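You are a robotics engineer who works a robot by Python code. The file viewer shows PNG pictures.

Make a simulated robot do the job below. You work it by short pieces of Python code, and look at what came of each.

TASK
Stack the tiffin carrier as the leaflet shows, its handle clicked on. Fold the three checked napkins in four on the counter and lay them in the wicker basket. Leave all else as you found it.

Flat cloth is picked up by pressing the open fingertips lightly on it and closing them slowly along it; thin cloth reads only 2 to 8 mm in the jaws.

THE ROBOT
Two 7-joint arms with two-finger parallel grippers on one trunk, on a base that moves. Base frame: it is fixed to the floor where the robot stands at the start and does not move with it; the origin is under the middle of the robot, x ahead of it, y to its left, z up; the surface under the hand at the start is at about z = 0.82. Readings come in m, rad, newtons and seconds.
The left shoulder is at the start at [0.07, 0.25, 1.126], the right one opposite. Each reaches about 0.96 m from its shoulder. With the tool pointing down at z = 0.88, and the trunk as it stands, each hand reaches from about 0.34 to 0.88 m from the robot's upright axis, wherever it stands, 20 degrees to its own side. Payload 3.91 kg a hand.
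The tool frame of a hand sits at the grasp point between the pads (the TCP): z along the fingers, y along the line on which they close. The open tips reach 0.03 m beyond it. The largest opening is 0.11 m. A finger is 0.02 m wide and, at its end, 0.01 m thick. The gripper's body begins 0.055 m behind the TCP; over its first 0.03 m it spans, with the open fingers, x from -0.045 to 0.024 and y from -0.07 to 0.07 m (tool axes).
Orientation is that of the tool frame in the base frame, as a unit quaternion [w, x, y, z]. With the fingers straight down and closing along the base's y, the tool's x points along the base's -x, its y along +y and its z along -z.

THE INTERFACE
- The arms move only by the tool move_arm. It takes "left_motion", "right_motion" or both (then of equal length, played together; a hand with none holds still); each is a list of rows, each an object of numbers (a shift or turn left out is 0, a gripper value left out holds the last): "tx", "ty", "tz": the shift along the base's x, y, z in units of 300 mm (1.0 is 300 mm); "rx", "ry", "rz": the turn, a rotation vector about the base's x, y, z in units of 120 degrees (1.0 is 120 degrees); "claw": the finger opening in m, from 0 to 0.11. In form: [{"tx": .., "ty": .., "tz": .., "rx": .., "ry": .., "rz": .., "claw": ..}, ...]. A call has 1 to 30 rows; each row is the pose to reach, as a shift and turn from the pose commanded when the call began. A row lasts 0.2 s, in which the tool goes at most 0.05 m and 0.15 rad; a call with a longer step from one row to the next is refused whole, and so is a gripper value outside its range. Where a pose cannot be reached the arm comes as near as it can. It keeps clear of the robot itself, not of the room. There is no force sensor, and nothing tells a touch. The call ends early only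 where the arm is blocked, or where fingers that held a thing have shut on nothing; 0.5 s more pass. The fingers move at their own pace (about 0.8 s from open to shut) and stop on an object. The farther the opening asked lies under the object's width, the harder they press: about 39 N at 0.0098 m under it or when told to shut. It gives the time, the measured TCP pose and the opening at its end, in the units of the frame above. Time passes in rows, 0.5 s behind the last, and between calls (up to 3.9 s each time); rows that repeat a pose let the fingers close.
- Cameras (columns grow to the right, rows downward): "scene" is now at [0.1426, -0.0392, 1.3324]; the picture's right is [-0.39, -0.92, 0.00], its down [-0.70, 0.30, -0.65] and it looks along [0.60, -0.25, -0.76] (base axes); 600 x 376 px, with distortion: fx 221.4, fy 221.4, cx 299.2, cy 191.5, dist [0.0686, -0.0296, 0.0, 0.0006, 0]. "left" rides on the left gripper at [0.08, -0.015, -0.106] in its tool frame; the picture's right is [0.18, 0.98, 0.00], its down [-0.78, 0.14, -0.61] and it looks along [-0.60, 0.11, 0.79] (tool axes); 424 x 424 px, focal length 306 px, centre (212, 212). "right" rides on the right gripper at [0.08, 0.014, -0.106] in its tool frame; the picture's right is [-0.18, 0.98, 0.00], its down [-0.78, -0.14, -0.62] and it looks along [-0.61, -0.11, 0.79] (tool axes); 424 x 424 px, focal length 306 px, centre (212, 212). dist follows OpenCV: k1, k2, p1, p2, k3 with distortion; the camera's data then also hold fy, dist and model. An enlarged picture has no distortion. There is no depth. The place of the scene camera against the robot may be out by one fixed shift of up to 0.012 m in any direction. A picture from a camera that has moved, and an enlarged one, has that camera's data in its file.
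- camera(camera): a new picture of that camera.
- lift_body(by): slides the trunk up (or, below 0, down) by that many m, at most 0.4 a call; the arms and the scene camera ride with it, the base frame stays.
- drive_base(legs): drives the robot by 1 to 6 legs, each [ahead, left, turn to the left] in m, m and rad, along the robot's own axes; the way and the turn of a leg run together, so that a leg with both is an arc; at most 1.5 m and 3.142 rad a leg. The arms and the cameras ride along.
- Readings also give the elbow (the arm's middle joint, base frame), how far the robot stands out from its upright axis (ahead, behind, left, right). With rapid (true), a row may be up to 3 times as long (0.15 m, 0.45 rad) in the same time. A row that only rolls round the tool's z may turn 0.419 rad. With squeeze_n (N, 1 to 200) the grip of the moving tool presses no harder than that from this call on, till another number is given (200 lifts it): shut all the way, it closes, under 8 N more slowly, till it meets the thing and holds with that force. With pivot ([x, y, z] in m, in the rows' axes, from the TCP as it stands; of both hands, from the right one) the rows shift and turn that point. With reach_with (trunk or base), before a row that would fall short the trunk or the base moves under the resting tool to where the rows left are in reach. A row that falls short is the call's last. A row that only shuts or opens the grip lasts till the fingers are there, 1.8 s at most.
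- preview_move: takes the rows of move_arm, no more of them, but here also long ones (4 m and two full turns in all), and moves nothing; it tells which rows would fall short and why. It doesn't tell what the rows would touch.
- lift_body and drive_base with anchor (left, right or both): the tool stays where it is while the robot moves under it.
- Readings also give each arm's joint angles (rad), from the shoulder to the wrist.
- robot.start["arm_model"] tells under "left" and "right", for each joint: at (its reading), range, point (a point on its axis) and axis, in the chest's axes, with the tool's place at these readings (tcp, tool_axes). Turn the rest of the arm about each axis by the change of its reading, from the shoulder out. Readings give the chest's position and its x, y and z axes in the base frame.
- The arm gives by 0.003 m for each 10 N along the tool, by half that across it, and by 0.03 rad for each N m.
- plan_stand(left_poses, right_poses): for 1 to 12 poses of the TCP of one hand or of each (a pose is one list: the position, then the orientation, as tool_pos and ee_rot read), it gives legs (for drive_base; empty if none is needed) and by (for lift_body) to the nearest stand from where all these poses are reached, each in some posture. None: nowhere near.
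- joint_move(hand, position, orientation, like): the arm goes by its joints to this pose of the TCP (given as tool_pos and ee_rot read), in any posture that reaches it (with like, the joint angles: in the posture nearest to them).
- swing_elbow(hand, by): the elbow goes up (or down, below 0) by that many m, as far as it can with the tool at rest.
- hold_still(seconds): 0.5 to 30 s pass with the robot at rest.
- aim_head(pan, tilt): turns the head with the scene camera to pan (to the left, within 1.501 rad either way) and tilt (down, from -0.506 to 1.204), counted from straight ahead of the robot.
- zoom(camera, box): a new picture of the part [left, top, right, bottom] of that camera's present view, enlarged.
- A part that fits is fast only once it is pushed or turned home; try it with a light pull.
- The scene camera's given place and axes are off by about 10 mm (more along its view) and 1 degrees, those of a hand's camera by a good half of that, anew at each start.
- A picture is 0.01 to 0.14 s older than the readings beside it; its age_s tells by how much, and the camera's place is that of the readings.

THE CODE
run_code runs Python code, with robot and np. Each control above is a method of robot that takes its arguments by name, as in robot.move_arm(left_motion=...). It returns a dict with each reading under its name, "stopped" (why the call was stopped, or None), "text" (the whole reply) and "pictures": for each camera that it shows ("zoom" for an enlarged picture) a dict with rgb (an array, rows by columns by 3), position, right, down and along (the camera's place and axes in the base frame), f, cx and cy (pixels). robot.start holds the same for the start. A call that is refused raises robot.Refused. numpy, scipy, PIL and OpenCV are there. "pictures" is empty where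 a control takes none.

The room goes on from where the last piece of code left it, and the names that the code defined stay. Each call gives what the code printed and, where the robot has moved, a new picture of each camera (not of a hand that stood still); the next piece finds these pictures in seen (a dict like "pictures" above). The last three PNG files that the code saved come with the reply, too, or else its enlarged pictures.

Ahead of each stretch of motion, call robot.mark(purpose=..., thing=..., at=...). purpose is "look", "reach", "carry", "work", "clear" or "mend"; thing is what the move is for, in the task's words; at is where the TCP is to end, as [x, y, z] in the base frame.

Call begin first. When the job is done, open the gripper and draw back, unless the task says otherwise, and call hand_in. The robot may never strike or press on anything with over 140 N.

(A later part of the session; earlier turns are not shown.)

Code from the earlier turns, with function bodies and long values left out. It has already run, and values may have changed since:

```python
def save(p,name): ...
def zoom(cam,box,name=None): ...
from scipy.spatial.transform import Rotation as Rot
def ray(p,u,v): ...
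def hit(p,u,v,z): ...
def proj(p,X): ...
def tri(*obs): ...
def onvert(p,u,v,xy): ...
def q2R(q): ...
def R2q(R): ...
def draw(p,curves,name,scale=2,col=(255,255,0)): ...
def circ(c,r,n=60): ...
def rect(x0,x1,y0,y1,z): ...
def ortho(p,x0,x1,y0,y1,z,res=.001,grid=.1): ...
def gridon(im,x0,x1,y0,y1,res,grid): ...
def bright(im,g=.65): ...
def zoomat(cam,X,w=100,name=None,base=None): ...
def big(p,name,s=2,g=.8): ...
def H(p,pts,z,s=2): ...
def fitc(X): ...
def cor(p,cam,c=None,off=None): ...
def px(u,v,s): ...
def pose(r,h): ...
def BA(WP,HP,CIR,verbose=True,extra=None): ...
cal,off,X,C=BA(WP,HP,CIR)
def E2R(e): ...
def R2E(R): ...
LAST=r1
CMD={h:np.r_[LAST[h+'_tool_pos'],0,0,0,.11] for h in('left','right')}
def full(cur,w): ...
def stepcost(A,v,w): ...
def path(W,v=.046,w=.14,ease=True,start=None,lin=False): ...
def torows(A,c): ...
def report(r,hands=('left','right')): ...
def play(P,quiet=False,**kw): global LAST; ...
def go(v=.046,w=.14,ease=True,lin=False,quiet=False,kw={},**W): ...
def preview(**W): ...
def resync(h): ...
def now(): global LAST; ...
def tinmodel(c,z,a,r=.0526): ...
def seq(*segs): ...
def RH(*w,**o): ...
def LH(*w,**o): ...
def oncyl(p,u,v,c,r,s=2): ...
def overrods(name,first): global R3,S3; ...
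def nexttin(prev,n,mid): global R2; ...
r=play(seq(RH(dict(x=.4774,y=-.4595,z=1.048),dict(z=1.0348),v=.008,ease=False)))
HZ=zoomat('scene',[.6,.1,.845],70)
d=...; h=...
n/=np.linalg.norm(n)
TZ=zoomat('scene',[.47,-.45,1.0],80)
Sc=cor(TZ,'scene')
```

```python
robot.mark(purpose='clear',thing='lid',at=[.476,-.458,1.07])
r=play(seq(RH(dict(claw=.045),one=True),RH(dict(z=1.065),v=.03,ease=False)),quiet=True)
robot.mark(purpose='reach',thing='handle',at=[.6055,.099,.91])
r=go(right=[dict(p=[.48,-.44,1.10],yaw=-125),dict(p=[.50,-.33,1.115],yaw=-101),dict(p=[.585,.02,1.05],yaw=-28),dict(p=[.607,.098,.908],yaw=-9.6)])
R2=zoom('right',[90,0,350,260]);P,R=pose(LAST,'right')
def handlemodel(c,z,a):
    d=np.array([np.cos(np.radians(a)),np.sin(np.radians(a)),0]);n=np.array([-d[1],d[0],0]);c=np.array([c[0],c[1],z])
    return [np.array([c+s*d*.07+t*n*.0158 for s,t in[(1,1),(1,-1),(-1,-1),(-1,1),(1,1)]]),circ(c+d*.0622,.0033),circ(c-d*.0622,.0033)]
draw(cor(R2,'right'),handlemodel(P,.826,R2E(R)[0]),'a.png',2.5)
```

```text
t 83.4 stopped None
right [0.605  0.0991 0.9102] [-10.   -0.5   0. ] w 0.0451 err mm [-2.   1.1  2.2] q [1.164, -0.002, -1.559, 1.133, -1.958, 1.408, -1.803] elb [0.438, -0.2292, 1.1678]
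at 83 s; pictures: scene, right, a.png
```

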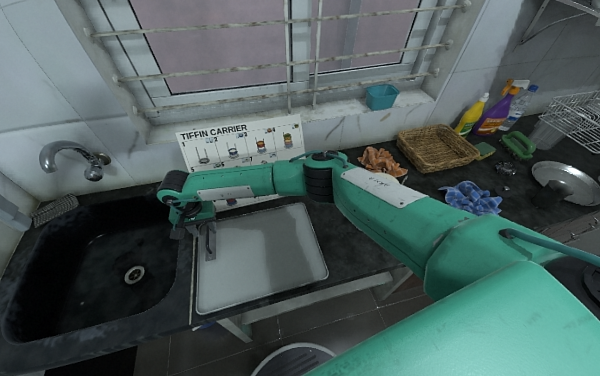

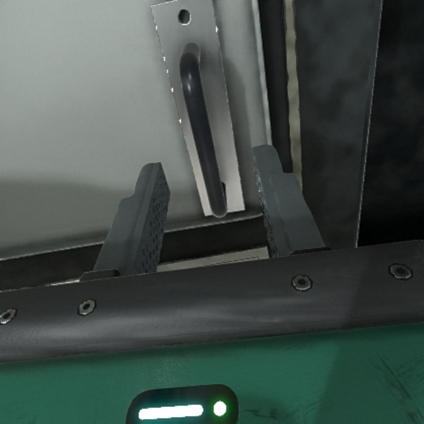

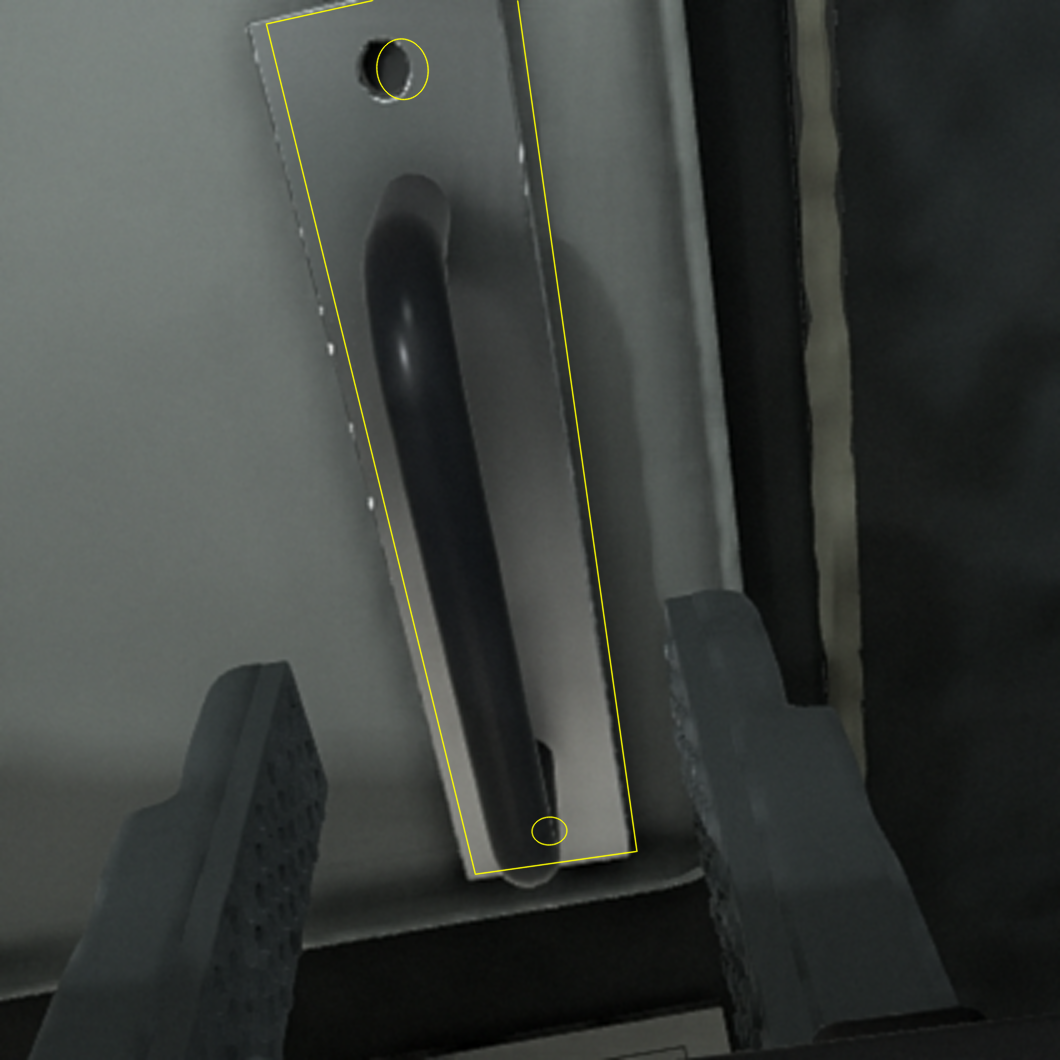

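```python
robot.mark(purpose='reach',thing='handle',at=[.605,.0987,.858])
r=play(seq(RH(dict(y=.0977,z=.8555,claw=.03),v=.018),RH(dict(claw=0.),one=True)))
if .006<r['right_gripper_width']<.014:
    robot.mark(purpose='carry',thing='handle',at=[.476,-.458,1.082])
    r=go(right=[dict(z=.92),dict(p=[.575,-.02,1.07],yaw=-34),dict(p=[.505,-.32,1.12],yaw=-88),dict(p=[.479,-.448,1.107],yaw=-107),dict(p=[.4775,-.4595,1.08],yaw=-108.6)],v=.044)
    R3=zoom('right',[90,0,370,280]);S3=zoomat('scene',[.476,-.459,1.04],80);P,R=pose(LAST,'right')
    big(R3,'a.png',2.5);big(S3,'b.png')
```

```text
t 85.3 stopped None
right [0.606  0.0984 0.8608] [-9.9 -0.2  0. ] w 0.009 err mm [-1.   0.7  5.3] q [1.108, -0.037, -1.59, 1.021, -1.977, 1.33, -1.857] elb [0.427, -0.216, 1.147]
t 89.5 stopped None
right [ 0.4751 -0.4605  1.0823] [-108.8   -0.2    0.4] w 0.0087 err mm [-2.4 -1.   2.3] q [1.068, 1.403, -1.157, 1.986, -1.688, 1.524, -0.672] elb [0.1482, -0.6411, 1.292]
at 89 s; pictures: scene, right, a.png, b.png
```

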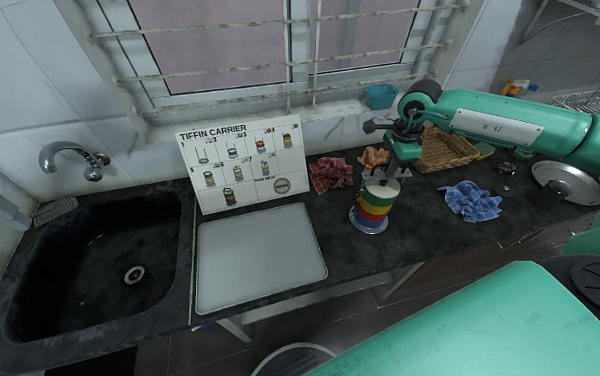

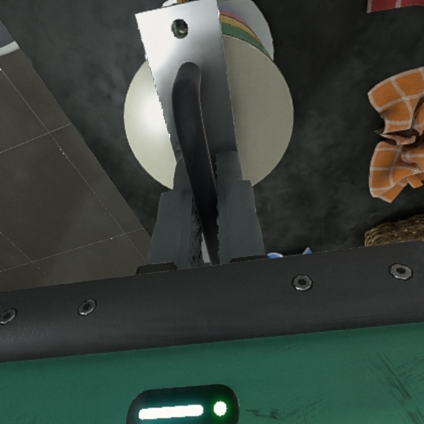

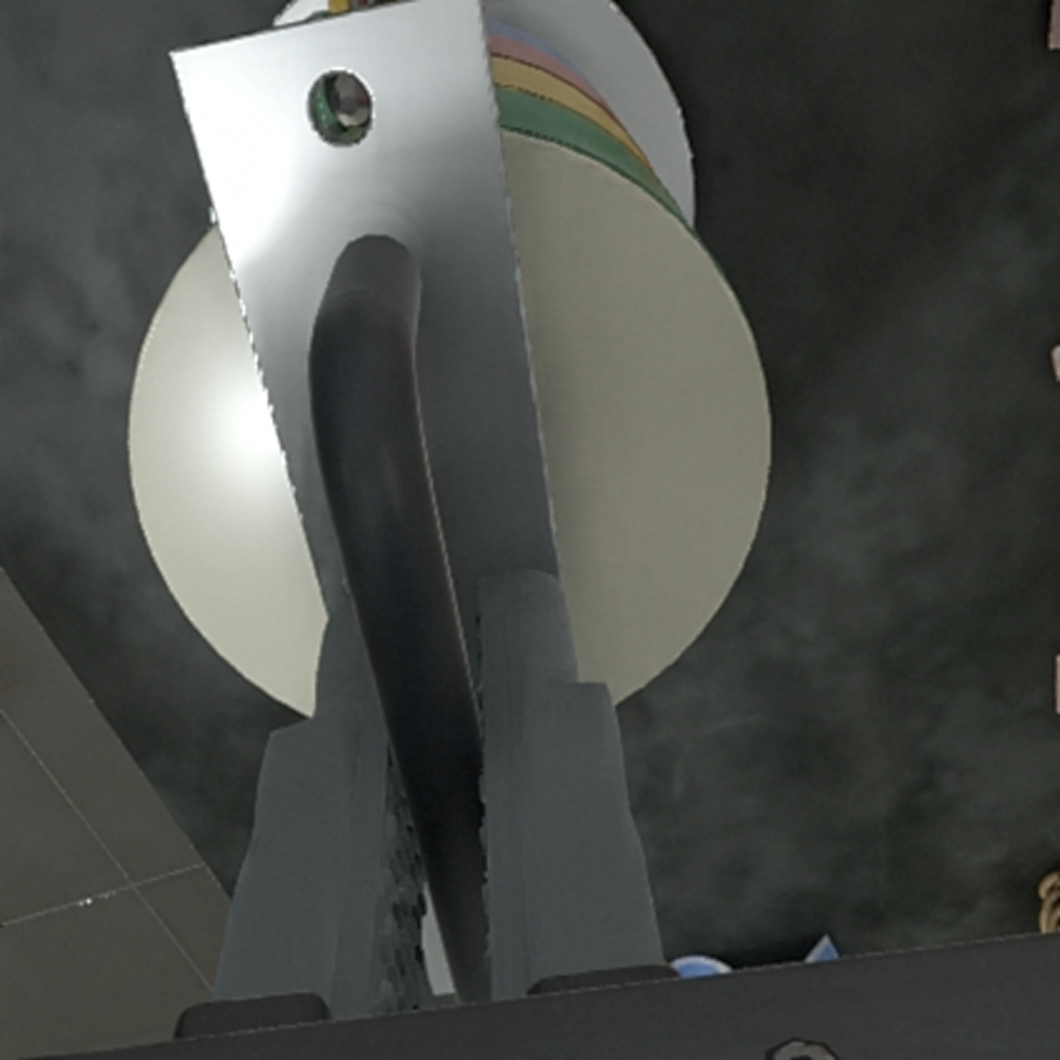

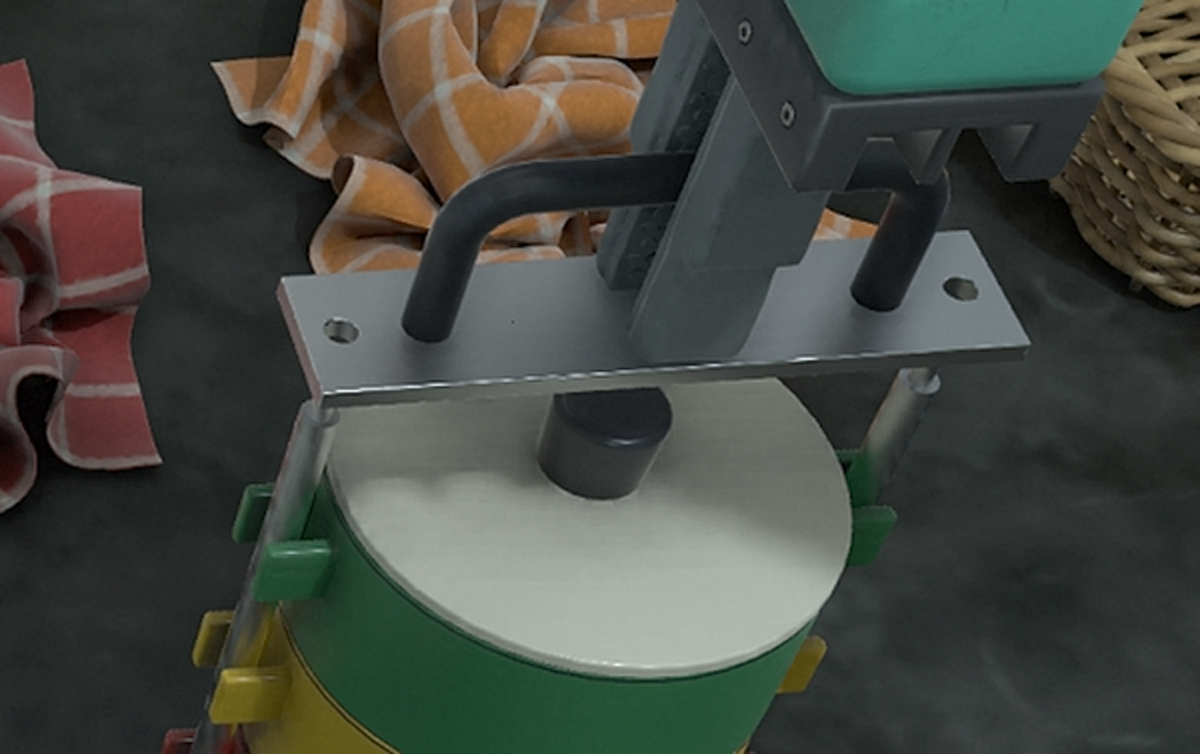

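```python
Rc=cor(R3,'right');Sc=cor(S3,'scene');P,R=pose(LAST,'right')
hL,e=tri((Sc,*px(341,330,2)),(Rc,*px(341,108,2.5)));print('hole L',hL,e,P)
for z in(hL[2],P[2]-.030): print(z,H(Sc,[(341,330),(961,289)],z),H(Rc,[(341,108)],z,2.5))
print('pin',H(Rc,[(349,104)],1.038,2.5))
HH=zoom('right',[150,0,210,60]);big(HH,'a.png',2)
```

```text
hole L [ 0.4955 -0.3985  1.0507] [np.float64(0.0005392380596568958), np.float64(0.0005392380596569757)] [ 0.4751 -0.4605  1.0823]
1.0506579070175033 [[ 0.4958 -0.3981  1.0507]
 [ 0.4567 -0.517   1.0507]] [[ 0.4952 -0.399   1.0507]]
1.0523 [[ 0.4946 -0.3968  1.0523]
 [ 0.4556 -0.5153  1.0523]] [[ 0.4954 -0.3988  1.0523]]
pin [[ 0.4945 -0.4     1.038 ]]
at 89 s; pictures: a.png
```

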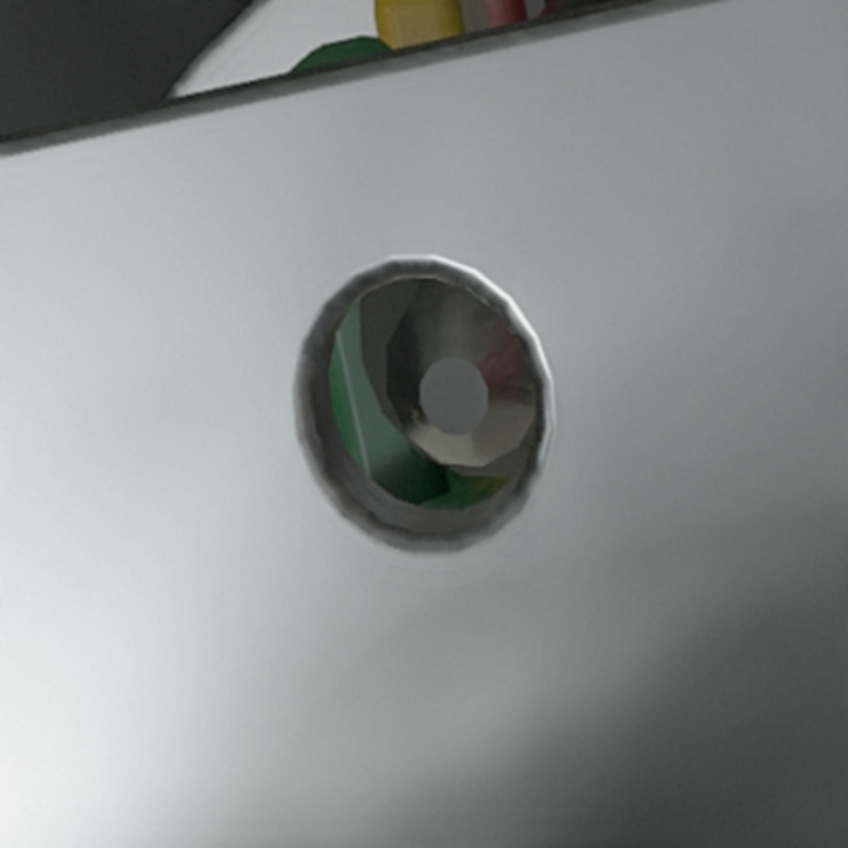

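```python
robot.mark(purpose='carry',thing='handle',at=[.4746,-.4613,1.075])
r=play(seq(RH(dict(x=.4767,y=-.4612,z=1.0735,yaw=-109.1),v=.004,ease=False)))
HH=zoom('right',[150,0,210,60]);big(HH,'a.png',2);S3=zoomat('scene',[.476,-.459,1.04],80);big(S3,'b.png')
```

```text
t 90.8 stopped None
right [ 0.4748 -0.4605  1.0758] [-109.4   -0.2    0.1] w 0.0087 err mm [-1.9  0.7  2.3] q [1.058, 1.4, -1.162, 1.983, -1.693, 1.513, -0.665] elb [0.149, -0.641, 1.2911]
at 91 s; pictures: scene, right, a.png, b.png
```

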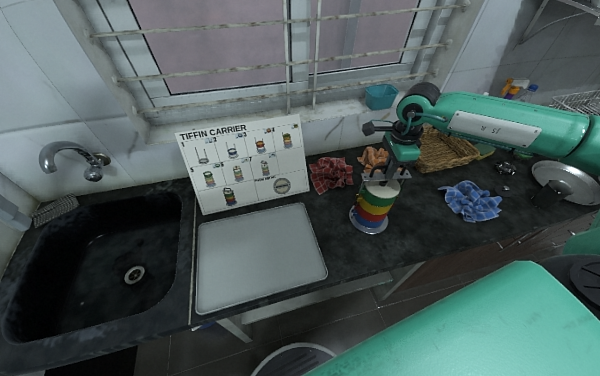

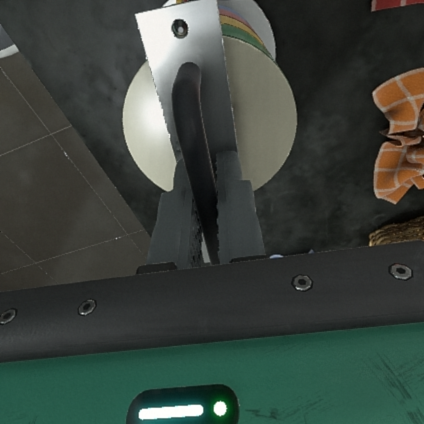

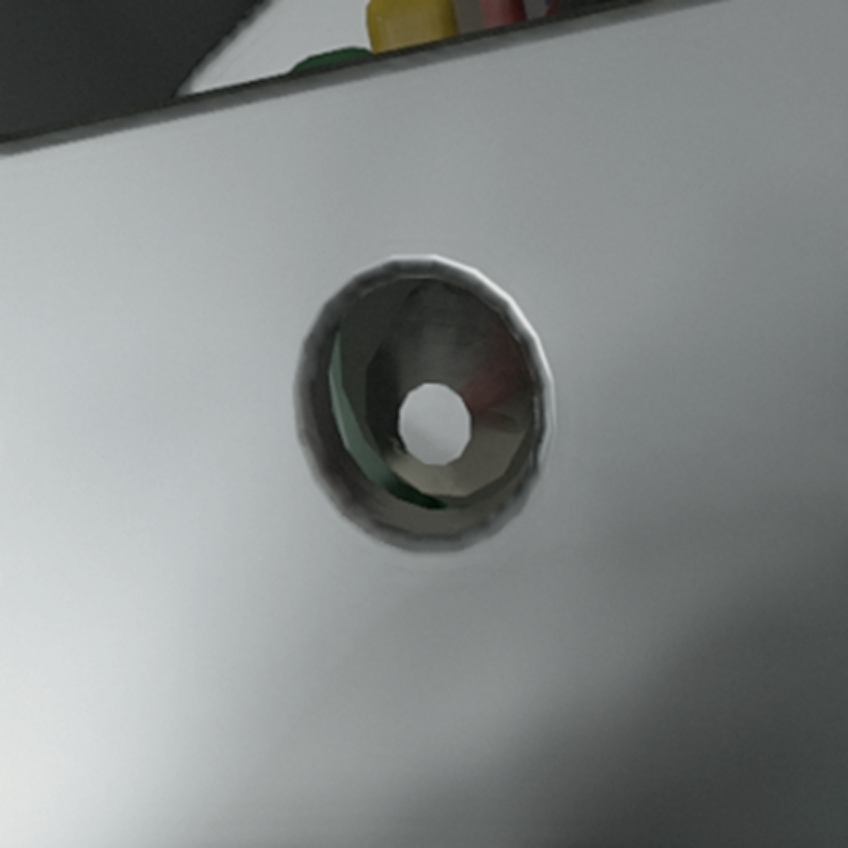

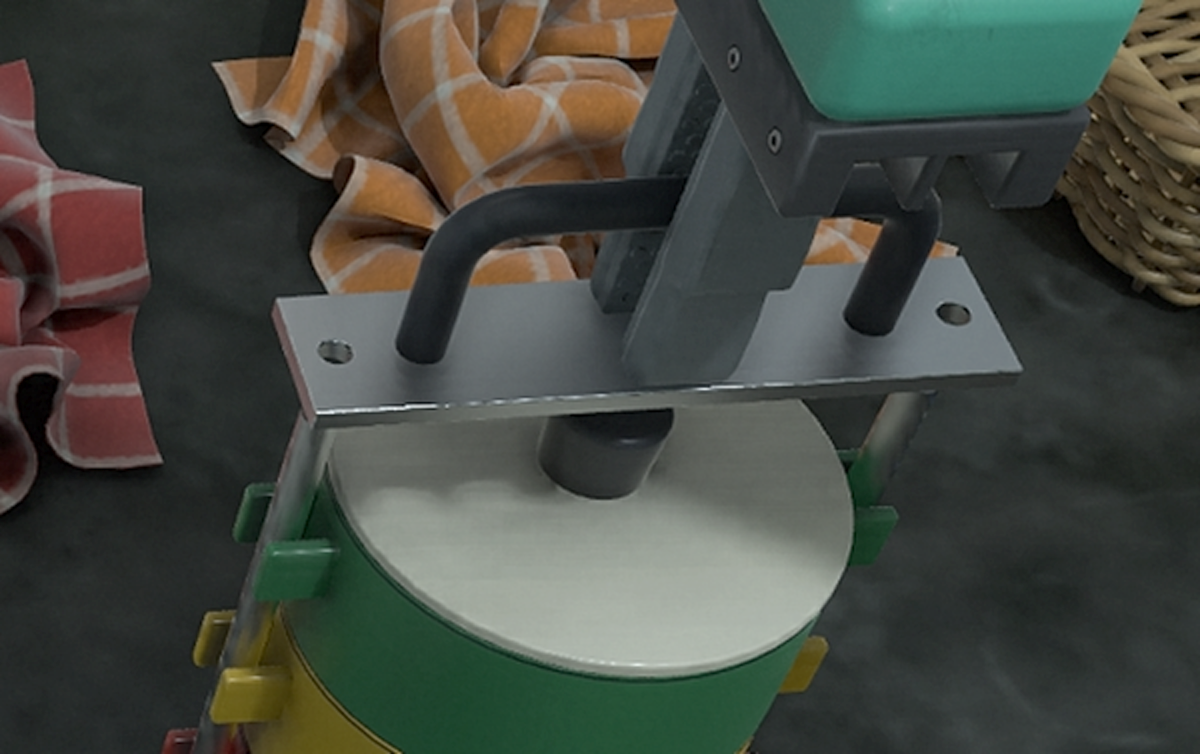

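```python
robot.mark(purpose='work',thing='handle',at=[.4746,-.4612,1.06])
r=play(seq(RH(dict(y=-.4619,z=1.069),dict(z=1.0565),v=.005,ease=False)))
S3=zoomat('scene',[.476,-.459,1.04],80);big(S3,'b.png')
```

```text
t 92.1 stopped None
right [ 0.4745 -0.4619  1.0621] [-109.4    0.2    0.3] w 0.0087 err mm [-2.2  0.   5.6] q [1.033, 1.4, -1.171, 1.974, -1.707, 1.477, -0.67] elb [0.1479, -0.6412, 1.2891]
at 92 s; pictures: scene, right, b.png
```

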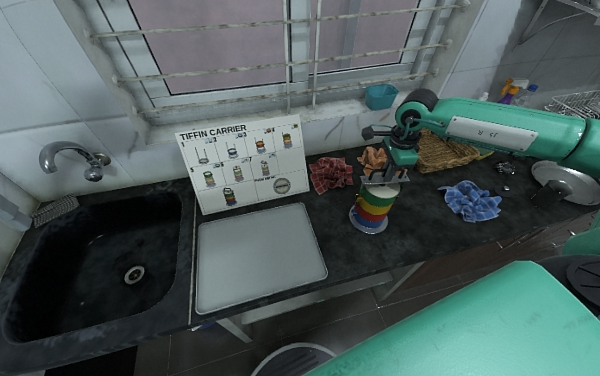

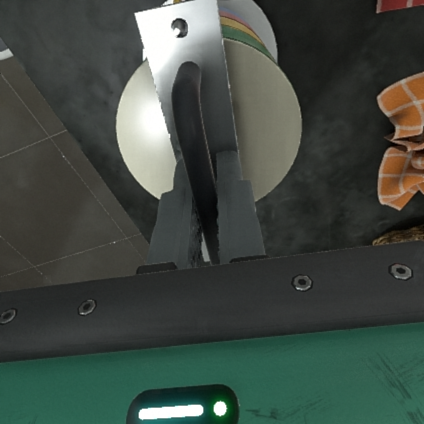

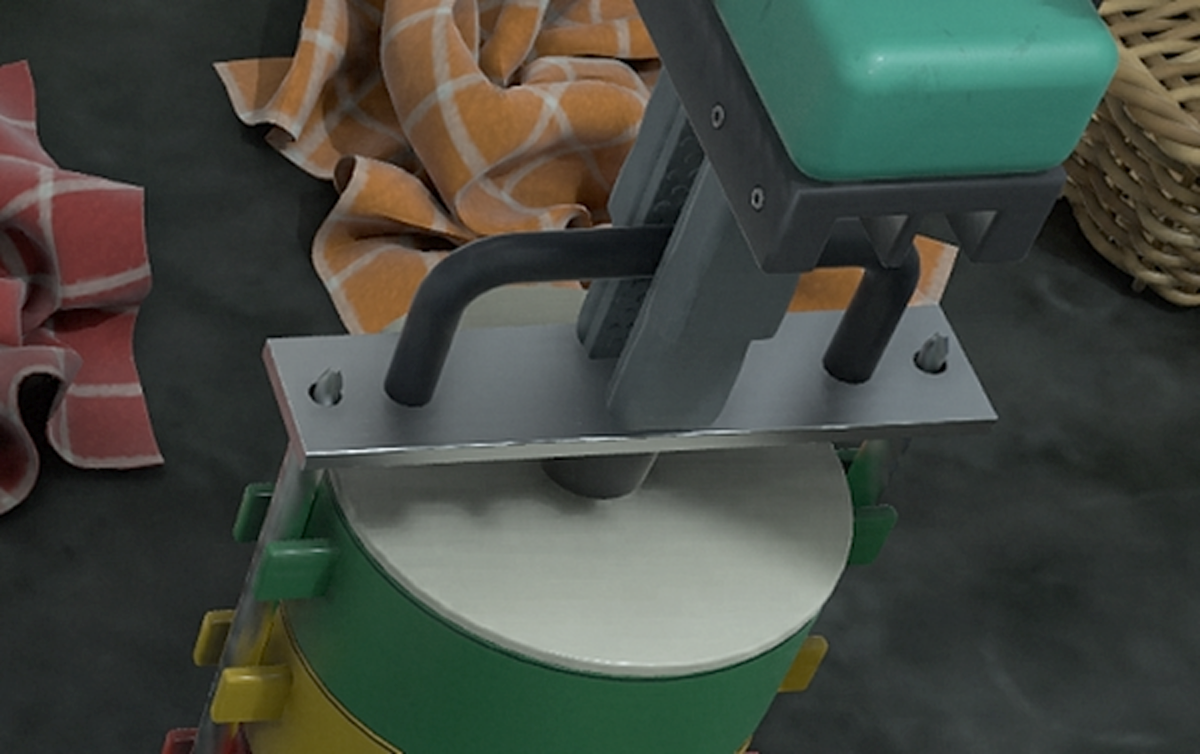

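```python
S3a=S3;HHa=zoom('right',[150,0,210,60])
robot.mark(purpose='work',thing='handle',at=[.4746,-.4612,1.058])
r=play(seq(RH(dict(z=1.0485),v=.004,ease=False)))
S3=zoomat('scene',[.476,-.459,1.04],80);big(S3,'b.png')
```

```text
t 92.9 stopped None
right [ 0.4746 -0.4618  1.062 ] [-109.4    0.     0.6] w 0.0087 err mm [-2.1  0.1 13.5] q [1.03, 1.395, -1.171, 1.967, -1.714, 1.477, -0.672] elb [0.15, -0.6407, 1.288]
at 93 s; pictures: scene, b.png
```

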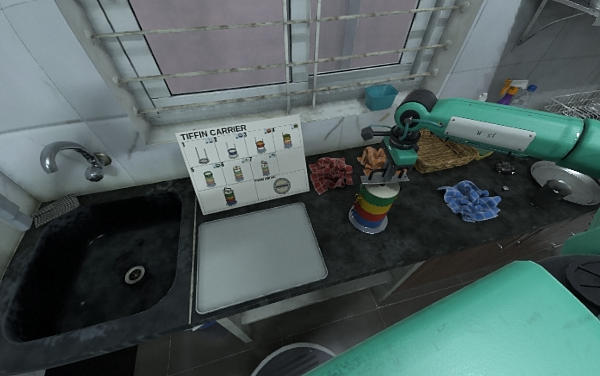

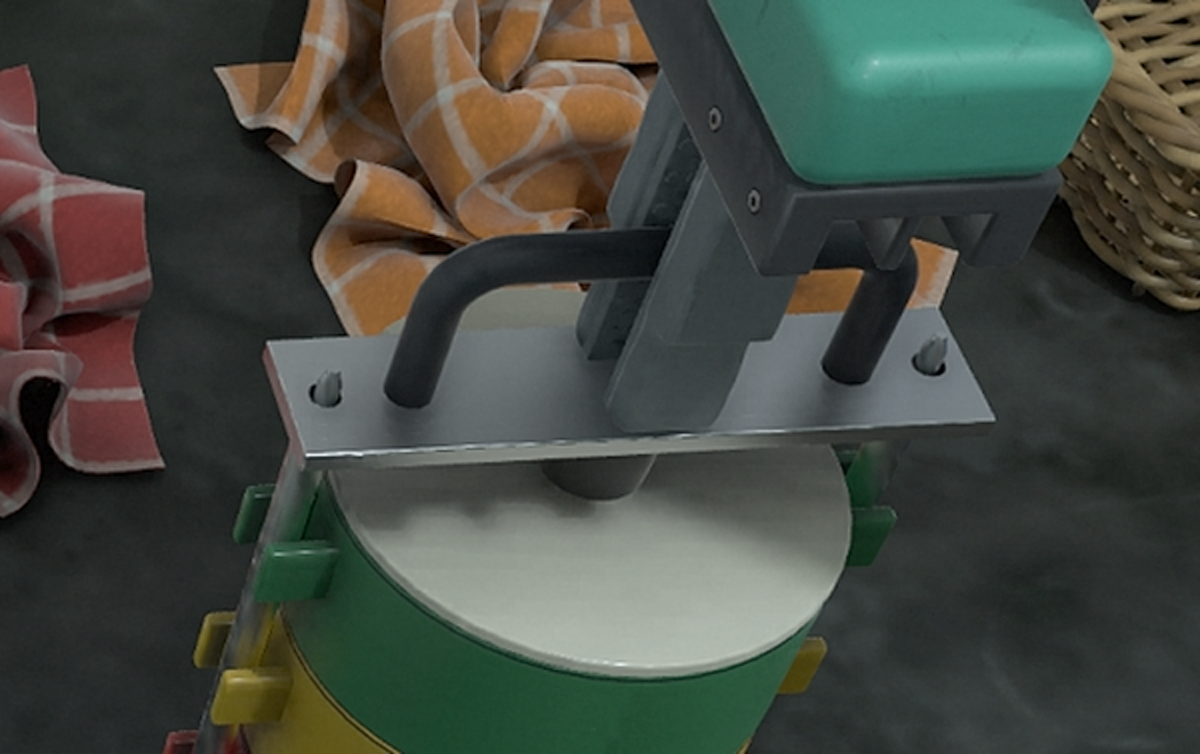

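```python
Sb=zoomat('scene',[.476,-.459,.93],150)
robot.mark(purpose='work',thing='handle',at=[.4746,-.4612,1.068])
r=play(seq(RH(dict(z=1.069),v=.006,ease=False)))
S3=zoomat('scene',[.476,-.459,1.04],80);big(S3,'b.png');Sb2=zoomat('scene',[.476,-.459,.93],150)
save(bright(np.hstack([Sb['rgb'][:,150:450],Sb2['rgb'][:,150:450]]).repeat(2,0).repeat(2,1)),'a.png')
```

```text
t 94.2 stopped None
right [ 0.4749 -0.4612  1.0653] [-109.3   -0.2    0. ] w 0.0087 err mm [-1.8  0.7 -3.7] q [1.037, 1.4, -1.164, 1.983, -1.705, 1.496, -0.663] elb [0.149, -0.6412, 1.289]
at 94 s; pictures: scene, right, b.png, a.png
```

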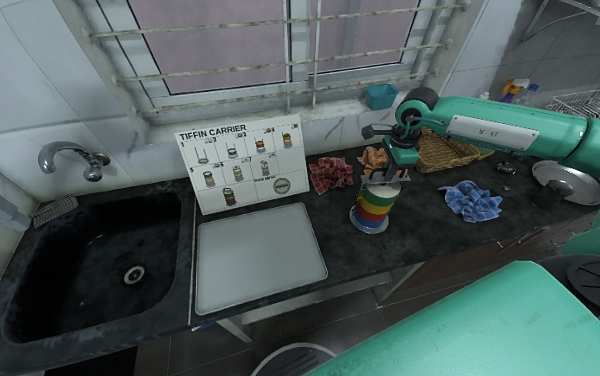

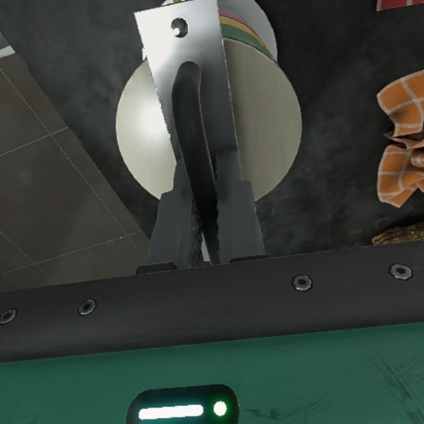

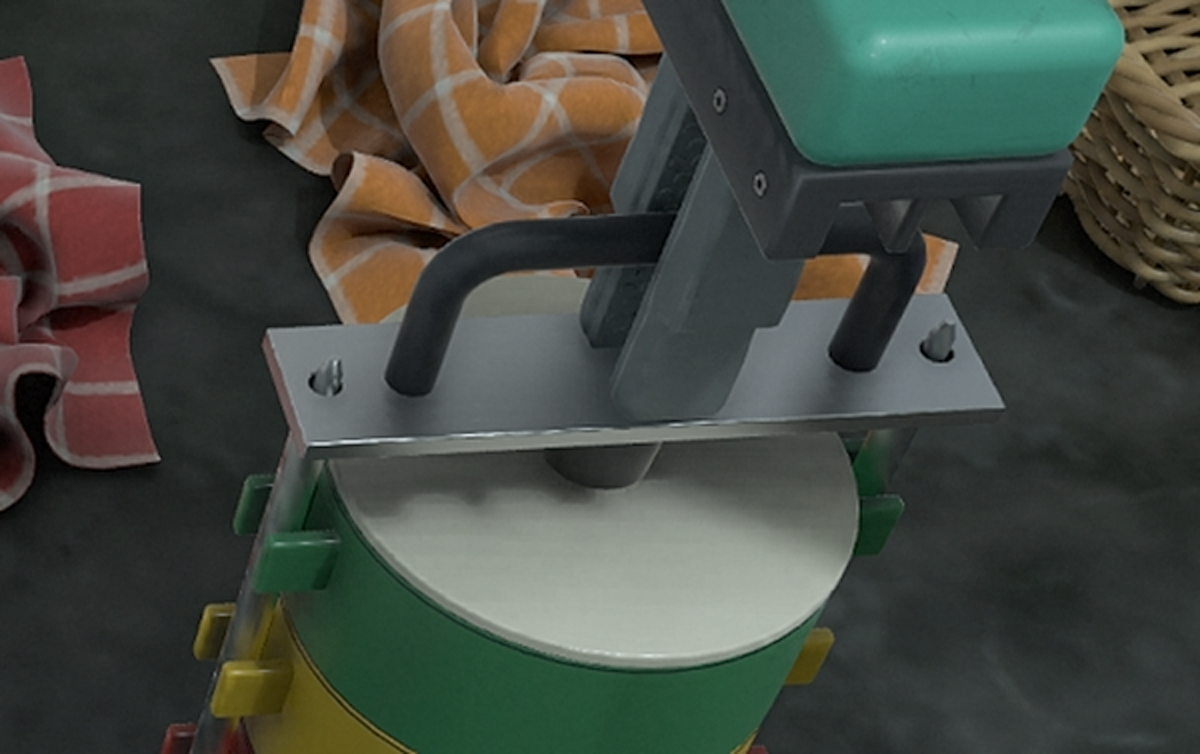

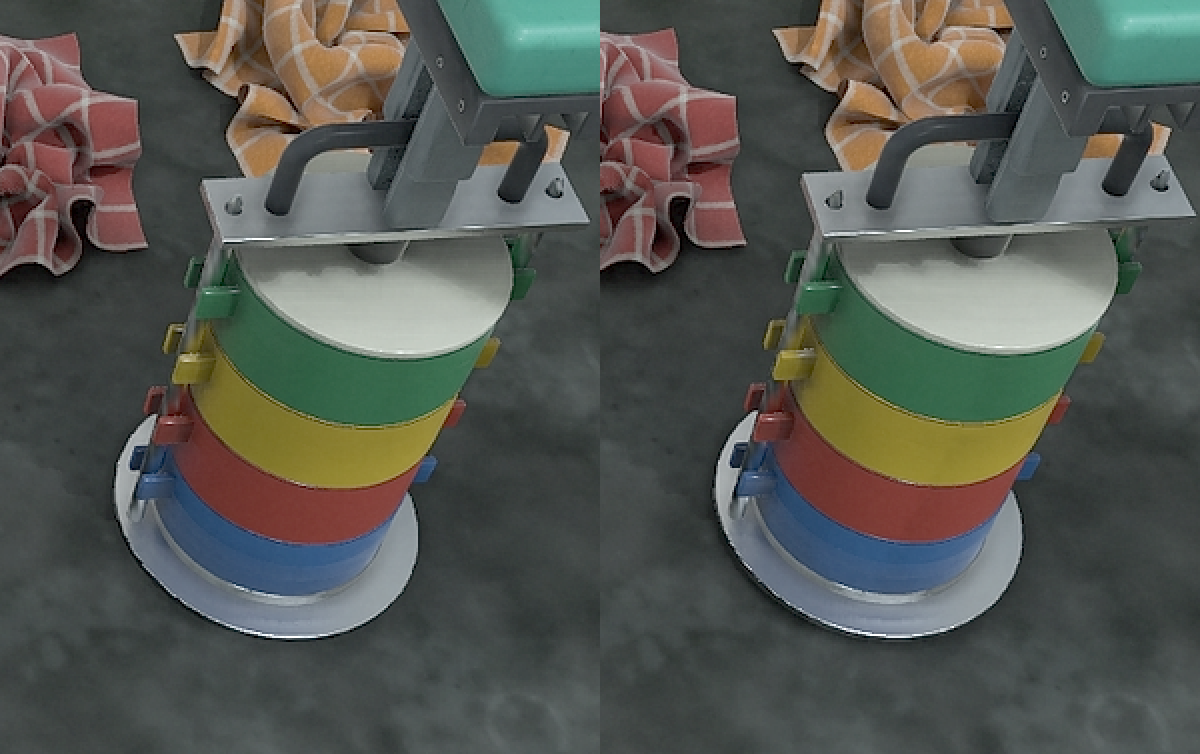

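```python
robot.mark(purpose='work',thing='tiffin carrier',at=[.4746,-.4612,1.062])
r=play(seq(RH(dict(z=1.0595),v=.005,ease=False),RH(dict(claw=.05),one=True)),quiet=True)
robot.mark(purpose='clear',thing='tiffin carrier',at=[.40,-.50,1.17])
r=go(right=[dict(z=1.115),dict(p=[.44,-.48,1.16],yaw=-85),dict(p=[.40,-.50,1.17],yaw=-50)])
big(zoomat('scene',[.476,-.459,.95],140),'a.png')
S=cor(seen['scene'] if False else robot.camera(camera='scene')['pictures']['scene'],'scene')
save(bright(ortho(S,.1,.95,-1.5,.1,.82,.0013)),'b.png')
```

```text
t 97.9 stopped None
right [ 0.3976 -0.499   1.1726] [-50.4  -0.2   0.4] w 0.0498 err mm [-2.4  1.   2.6] q [1.108, 1.667, -1.028, 2.129, -1.496, 1.611, -1.787] elb [0.0549, -0.6498, 1.3451]
at 98 s; pictures: scene, right, a.png, b.png
```

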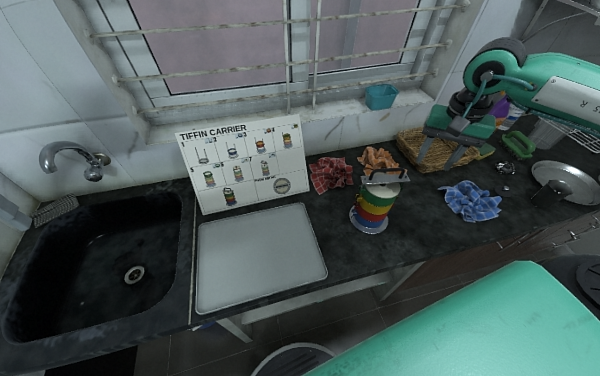

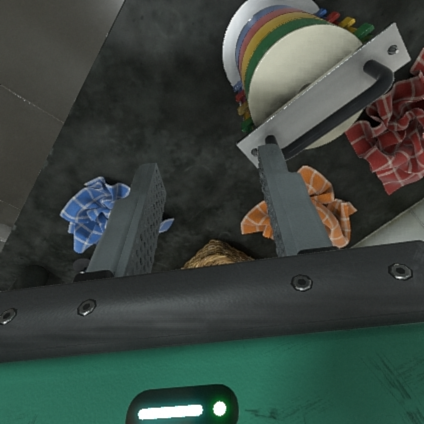

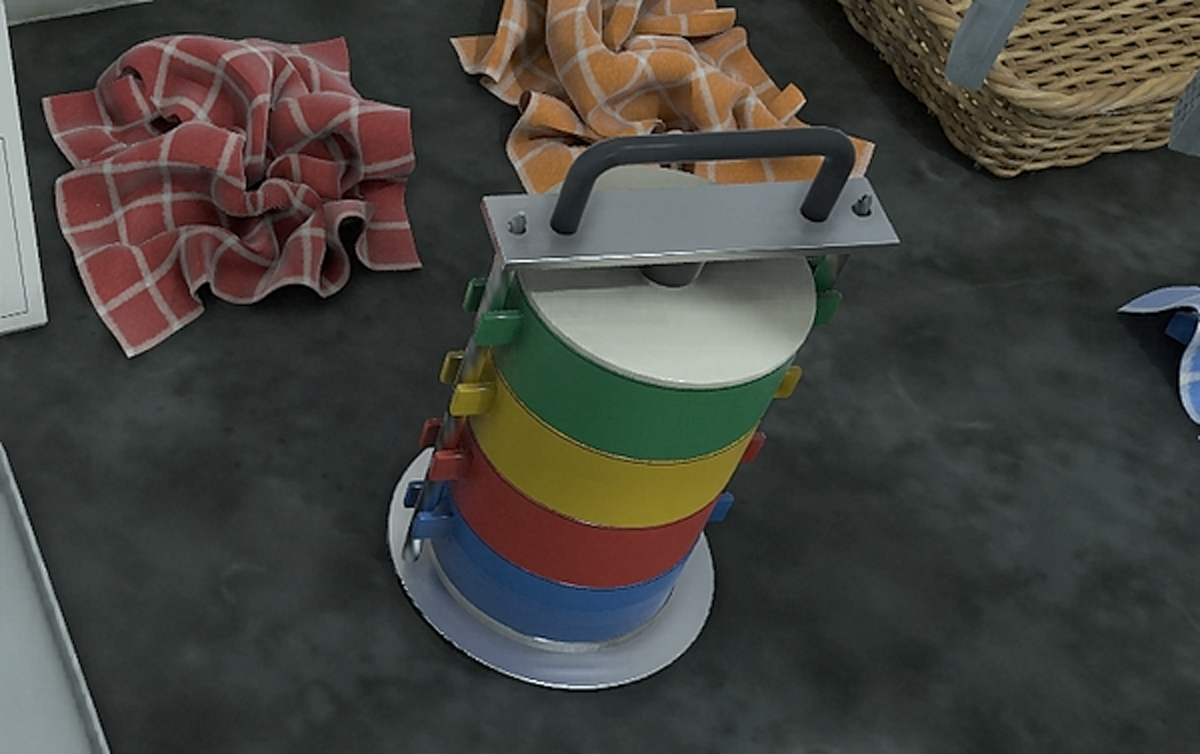

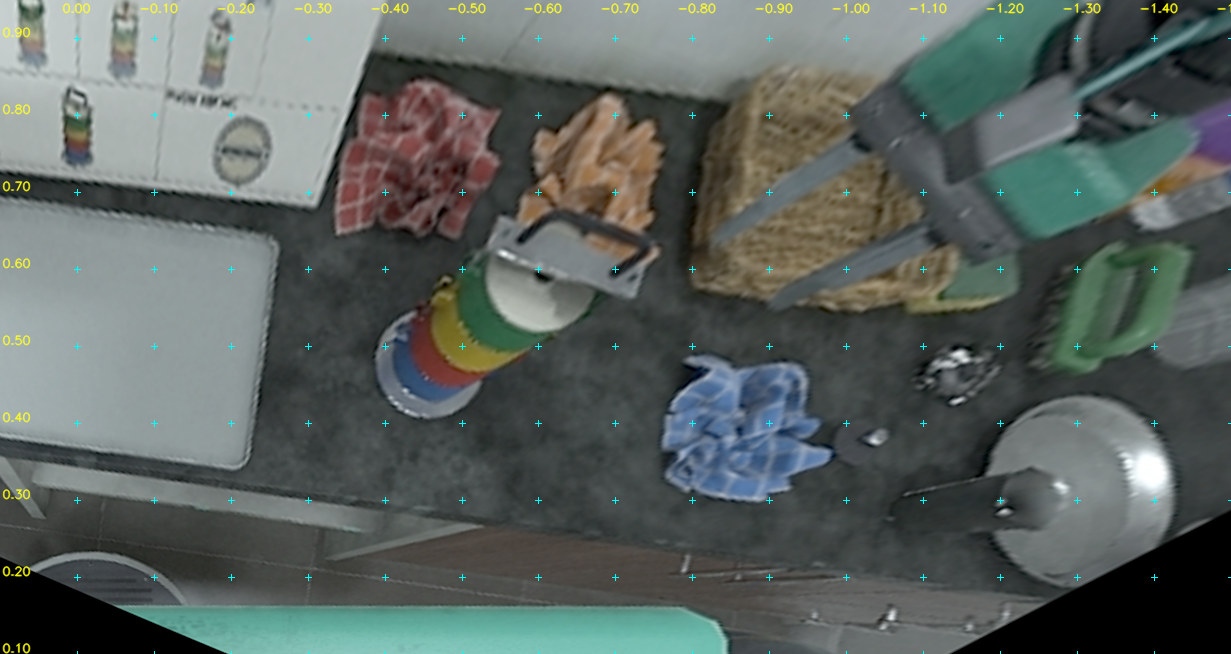

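```python
robot.mark(purpose='look',thing='way to the napkins',at=[.40,-.50,1.17])
r=robot.aim_head(pan=-1.3,tilt=1.0)
```

```text
at 100 s; pictures: scene
```

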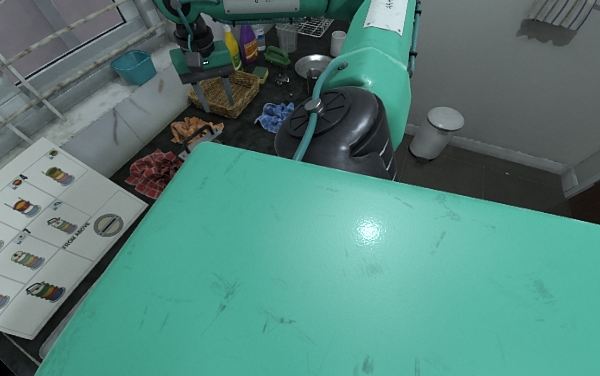

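```python
S=cor(seen['scene'],'scene')
print('bin',hit(S,425,155,0),'wall',hit(S,500,163,0),hit(S,565,197,0),'rack',hit(S,300,25,.9),'near floor',hit(S,430,186,0))
print(r['text'])
```

```text
bin [-0.6273 -1.6503  0.    ] wall [-1.214  -1.7131  0.    ] [-1.6235 -1.4828  0.    ] rack [ 0.4795 -1.5547  0.9   ] near floor [-0.6601 -1.3233  0.    ]
clock: 99.5
left_tool_pos: [0.4782, 0.33, 1.2523]
left_ee_rot: [0.0, 0.004, 1.0, 0.003]
left_gripper_width: 0.11
left_joint angles: [1.733, 1.157, -1.428, 2.068, 1.766, -1.798, 0.929]
left_elbow: [0.246, 0.6079, 1.358]
right_tool_pos: [0.3979, -0.499, 1.1726]
right_ee_rot: [0.003, 0.427, 0.904, 0.002]
right_gripper_width: 0.0498
right_joint angles: [1.108, 1.667, -1.028, 2.128, -1.496, 1.611, -1.784]
right_elbow: [0.056, -0.6499, 1.3451]
trunk travel left (down, up): [-0.761, 0.179]
robot x, y, heading: [0.0013, -0.0008, -0.003]
stands out: [0.54, 0.29, 0.68, 0.72]
chest position: [0.0031, -0.0007, 1.3256]
chest axes: [[1.0, 0.0, -0.0025], [0.0, 1.0, 0.0004], [0.0025, -0.0004, 1.0]]
head pan, tilt: [-1.299, 1.002]
at 100 s; pictures: none, as the robot has not moved
```

```python
robot.mark(purpose='reach',thing='blue napkin',at=[.24,-1.22,1.17])
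r=robot.aim_head(pan=0.,tilt=1.0)
r=robot.drive_base(legs=[[0,0,-.128],[0,-.678,0]]);LAST=r
print(r['text'])
```

```text
clock: 105.8
left_tool_pos: [0.4306, -0.3974, 1.2518]
left_ee_rot: [0.0, 0.069, 0.998, 0.003]
left_gripper_width: 0.11
left_joint angles: [1.731, 1.157, -1.428, 2.068, 1.766, -1.798, 0.929]
left_elbow: [0.2361, -0.0929, 1.3581]
right_tool_pos: [0.2442, -1.2092, 1.1731]
right_ee_rot: [0.003, 0.484, 0.875, 0.0]
right_gripper_width: 0.0498
right_joint angles: [1.108, 1.665, -1.028, 2.128, -1.496, 1.611, -1.784]
right_elbow: [-0.1149, -1.316, 1.3449]
trunk travel left (down, up): [-0.761, 0.179]
robot x, y, heading: [-0.0895, -0.668, -0.132]
stands out: [0.54, 0.29, 0.68, 0.72]
chest position: [-0.0831, -0.6639, 1.3259]
chest axes: [[0.9917, -0.1288, -0.0025], [0.1288, 0.9917, -0.0007], [0.0026, 0.0004, 1.0]]
head pan, tilt: [0.0, 1.002]
at 106 s; pictures: scene, right, left
```

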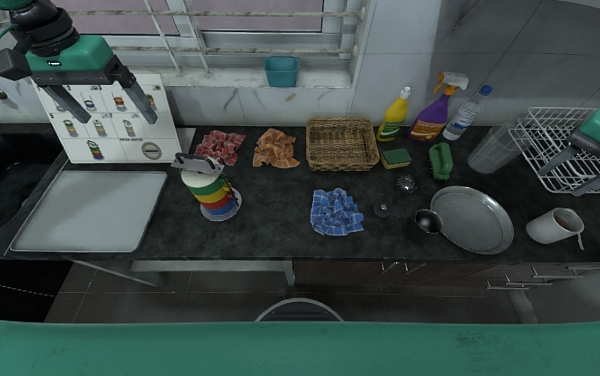

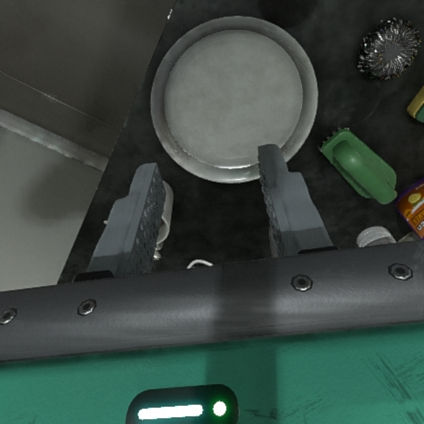

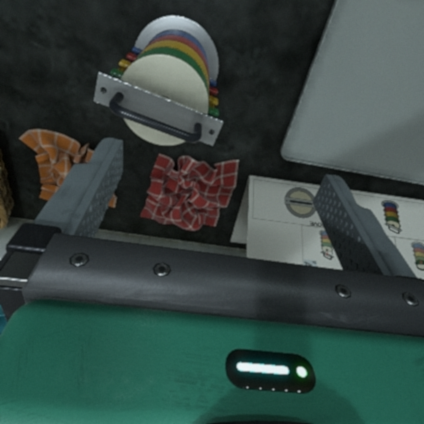

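```python
TH=-7.5;RW=Rot.from_euler('z',TH,degrees=True).as_matrix()   # counter frame -> base frame
_cor=cor
def cor(p,cam,c=None,off=None):
    q=_cor(p,cam,c,None)
    for k in('position','right','down','along'): q[k]=RW.T@q[k]
    if off is not None: q['position']=q['position']+off
    return q
def pose(r,h): return RW.T@np.array(r[h+'_tool_pos']),RW.T@q2R(r[h+'_ee_rot'])
def torows(A,c):
    Rc=E2R(c[3:6]);out=[]
    for a in A:
        d=RW@(a[:3]-c[:3])/.3;rv=RW@Rot.from_matrix(E2R(a[3:6])@Rc.T).as_rotvec()/np.radians(120)
        out.append(dict(zip(['tx','ty','tz','rx','ry','rz','claw'],map(float,[*d,*rv,min(.11,max(0,a[6]))]))))
    return out
def report(r,hands=('left','right')):
    print('t',r['clock'],'stopped',r['stopped'])
    for h in hands:
        P,R=pose(r,h);print(h,P,R2E(R).round(1),'w',r[h+'_gripper_width'],'err mm',((P-CMD[h][:3])*1000).round(1),'q',r[h+'_joint angles'],'elb',(RW.T@r[h+'_elbow']).round(3))
def mark(purpose,thing,at): robot.mark(purpose=purpose,thing=thing,at=[float(x) for x in RW@np.array(at,float)])
def pic(cam): return robot.camera(camera=cam)['pictures'][cam]
def zat(cam,X,w=100):
    b=pic(cam);u,v=proj(cor(b,cam),X)[0];Hh,W=b['rgb'].shape[:2];h=w*Hh/W
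    u=min(max(u,w/2),W-w/2);v=min(max(v,h/2),Hh-h/2)
    return zoom(cam,[float(u-w/2),float(v-h/2),float(u+w/2),float(v+h/2)])
for h in CMD: resync(h)
report(LAST);r5=LAST;S5=dict(seen)
N5=dict(blue=zat('scene',[.5,-.8,.82],110),back=zat('scene',[.8,-.46,.82],130),basket=zat('scene',[.78,-.86,.84],130))
big(N5['blue'],'a.png');big(N5['back'],'b.png');big(N5['basket'],'c.png')
print(RW.T@X['A'],RW.T@X['B'])
```

```text
t 105.8 stopped None
left [ 0.4788 -0.3378  1.2518] [-0.4  0.   0.3] w 0.11 err mm [0. 0. 0.] q [1.731, 1.157, -1.428, 2.068, 1.766, -1.798, 0.929] elb [ 0.246 -0.061  1.358]
right [ 0.3999 -1.167   1.1731] [-50.4  -0.3   0.2] w 0.0498 err mm [0. 0. 0.] q [1.108, 1.665, -1.028, 2.128, -1.496, 1.611, -1.784] elb [ 0.058 -1.32   1.345]
[ 0.6826 -0.2507  0.822 ] [ 0.6978 -0.4081  0.8205]
at 106 s; pictures: a.png, b.png, c.png
```

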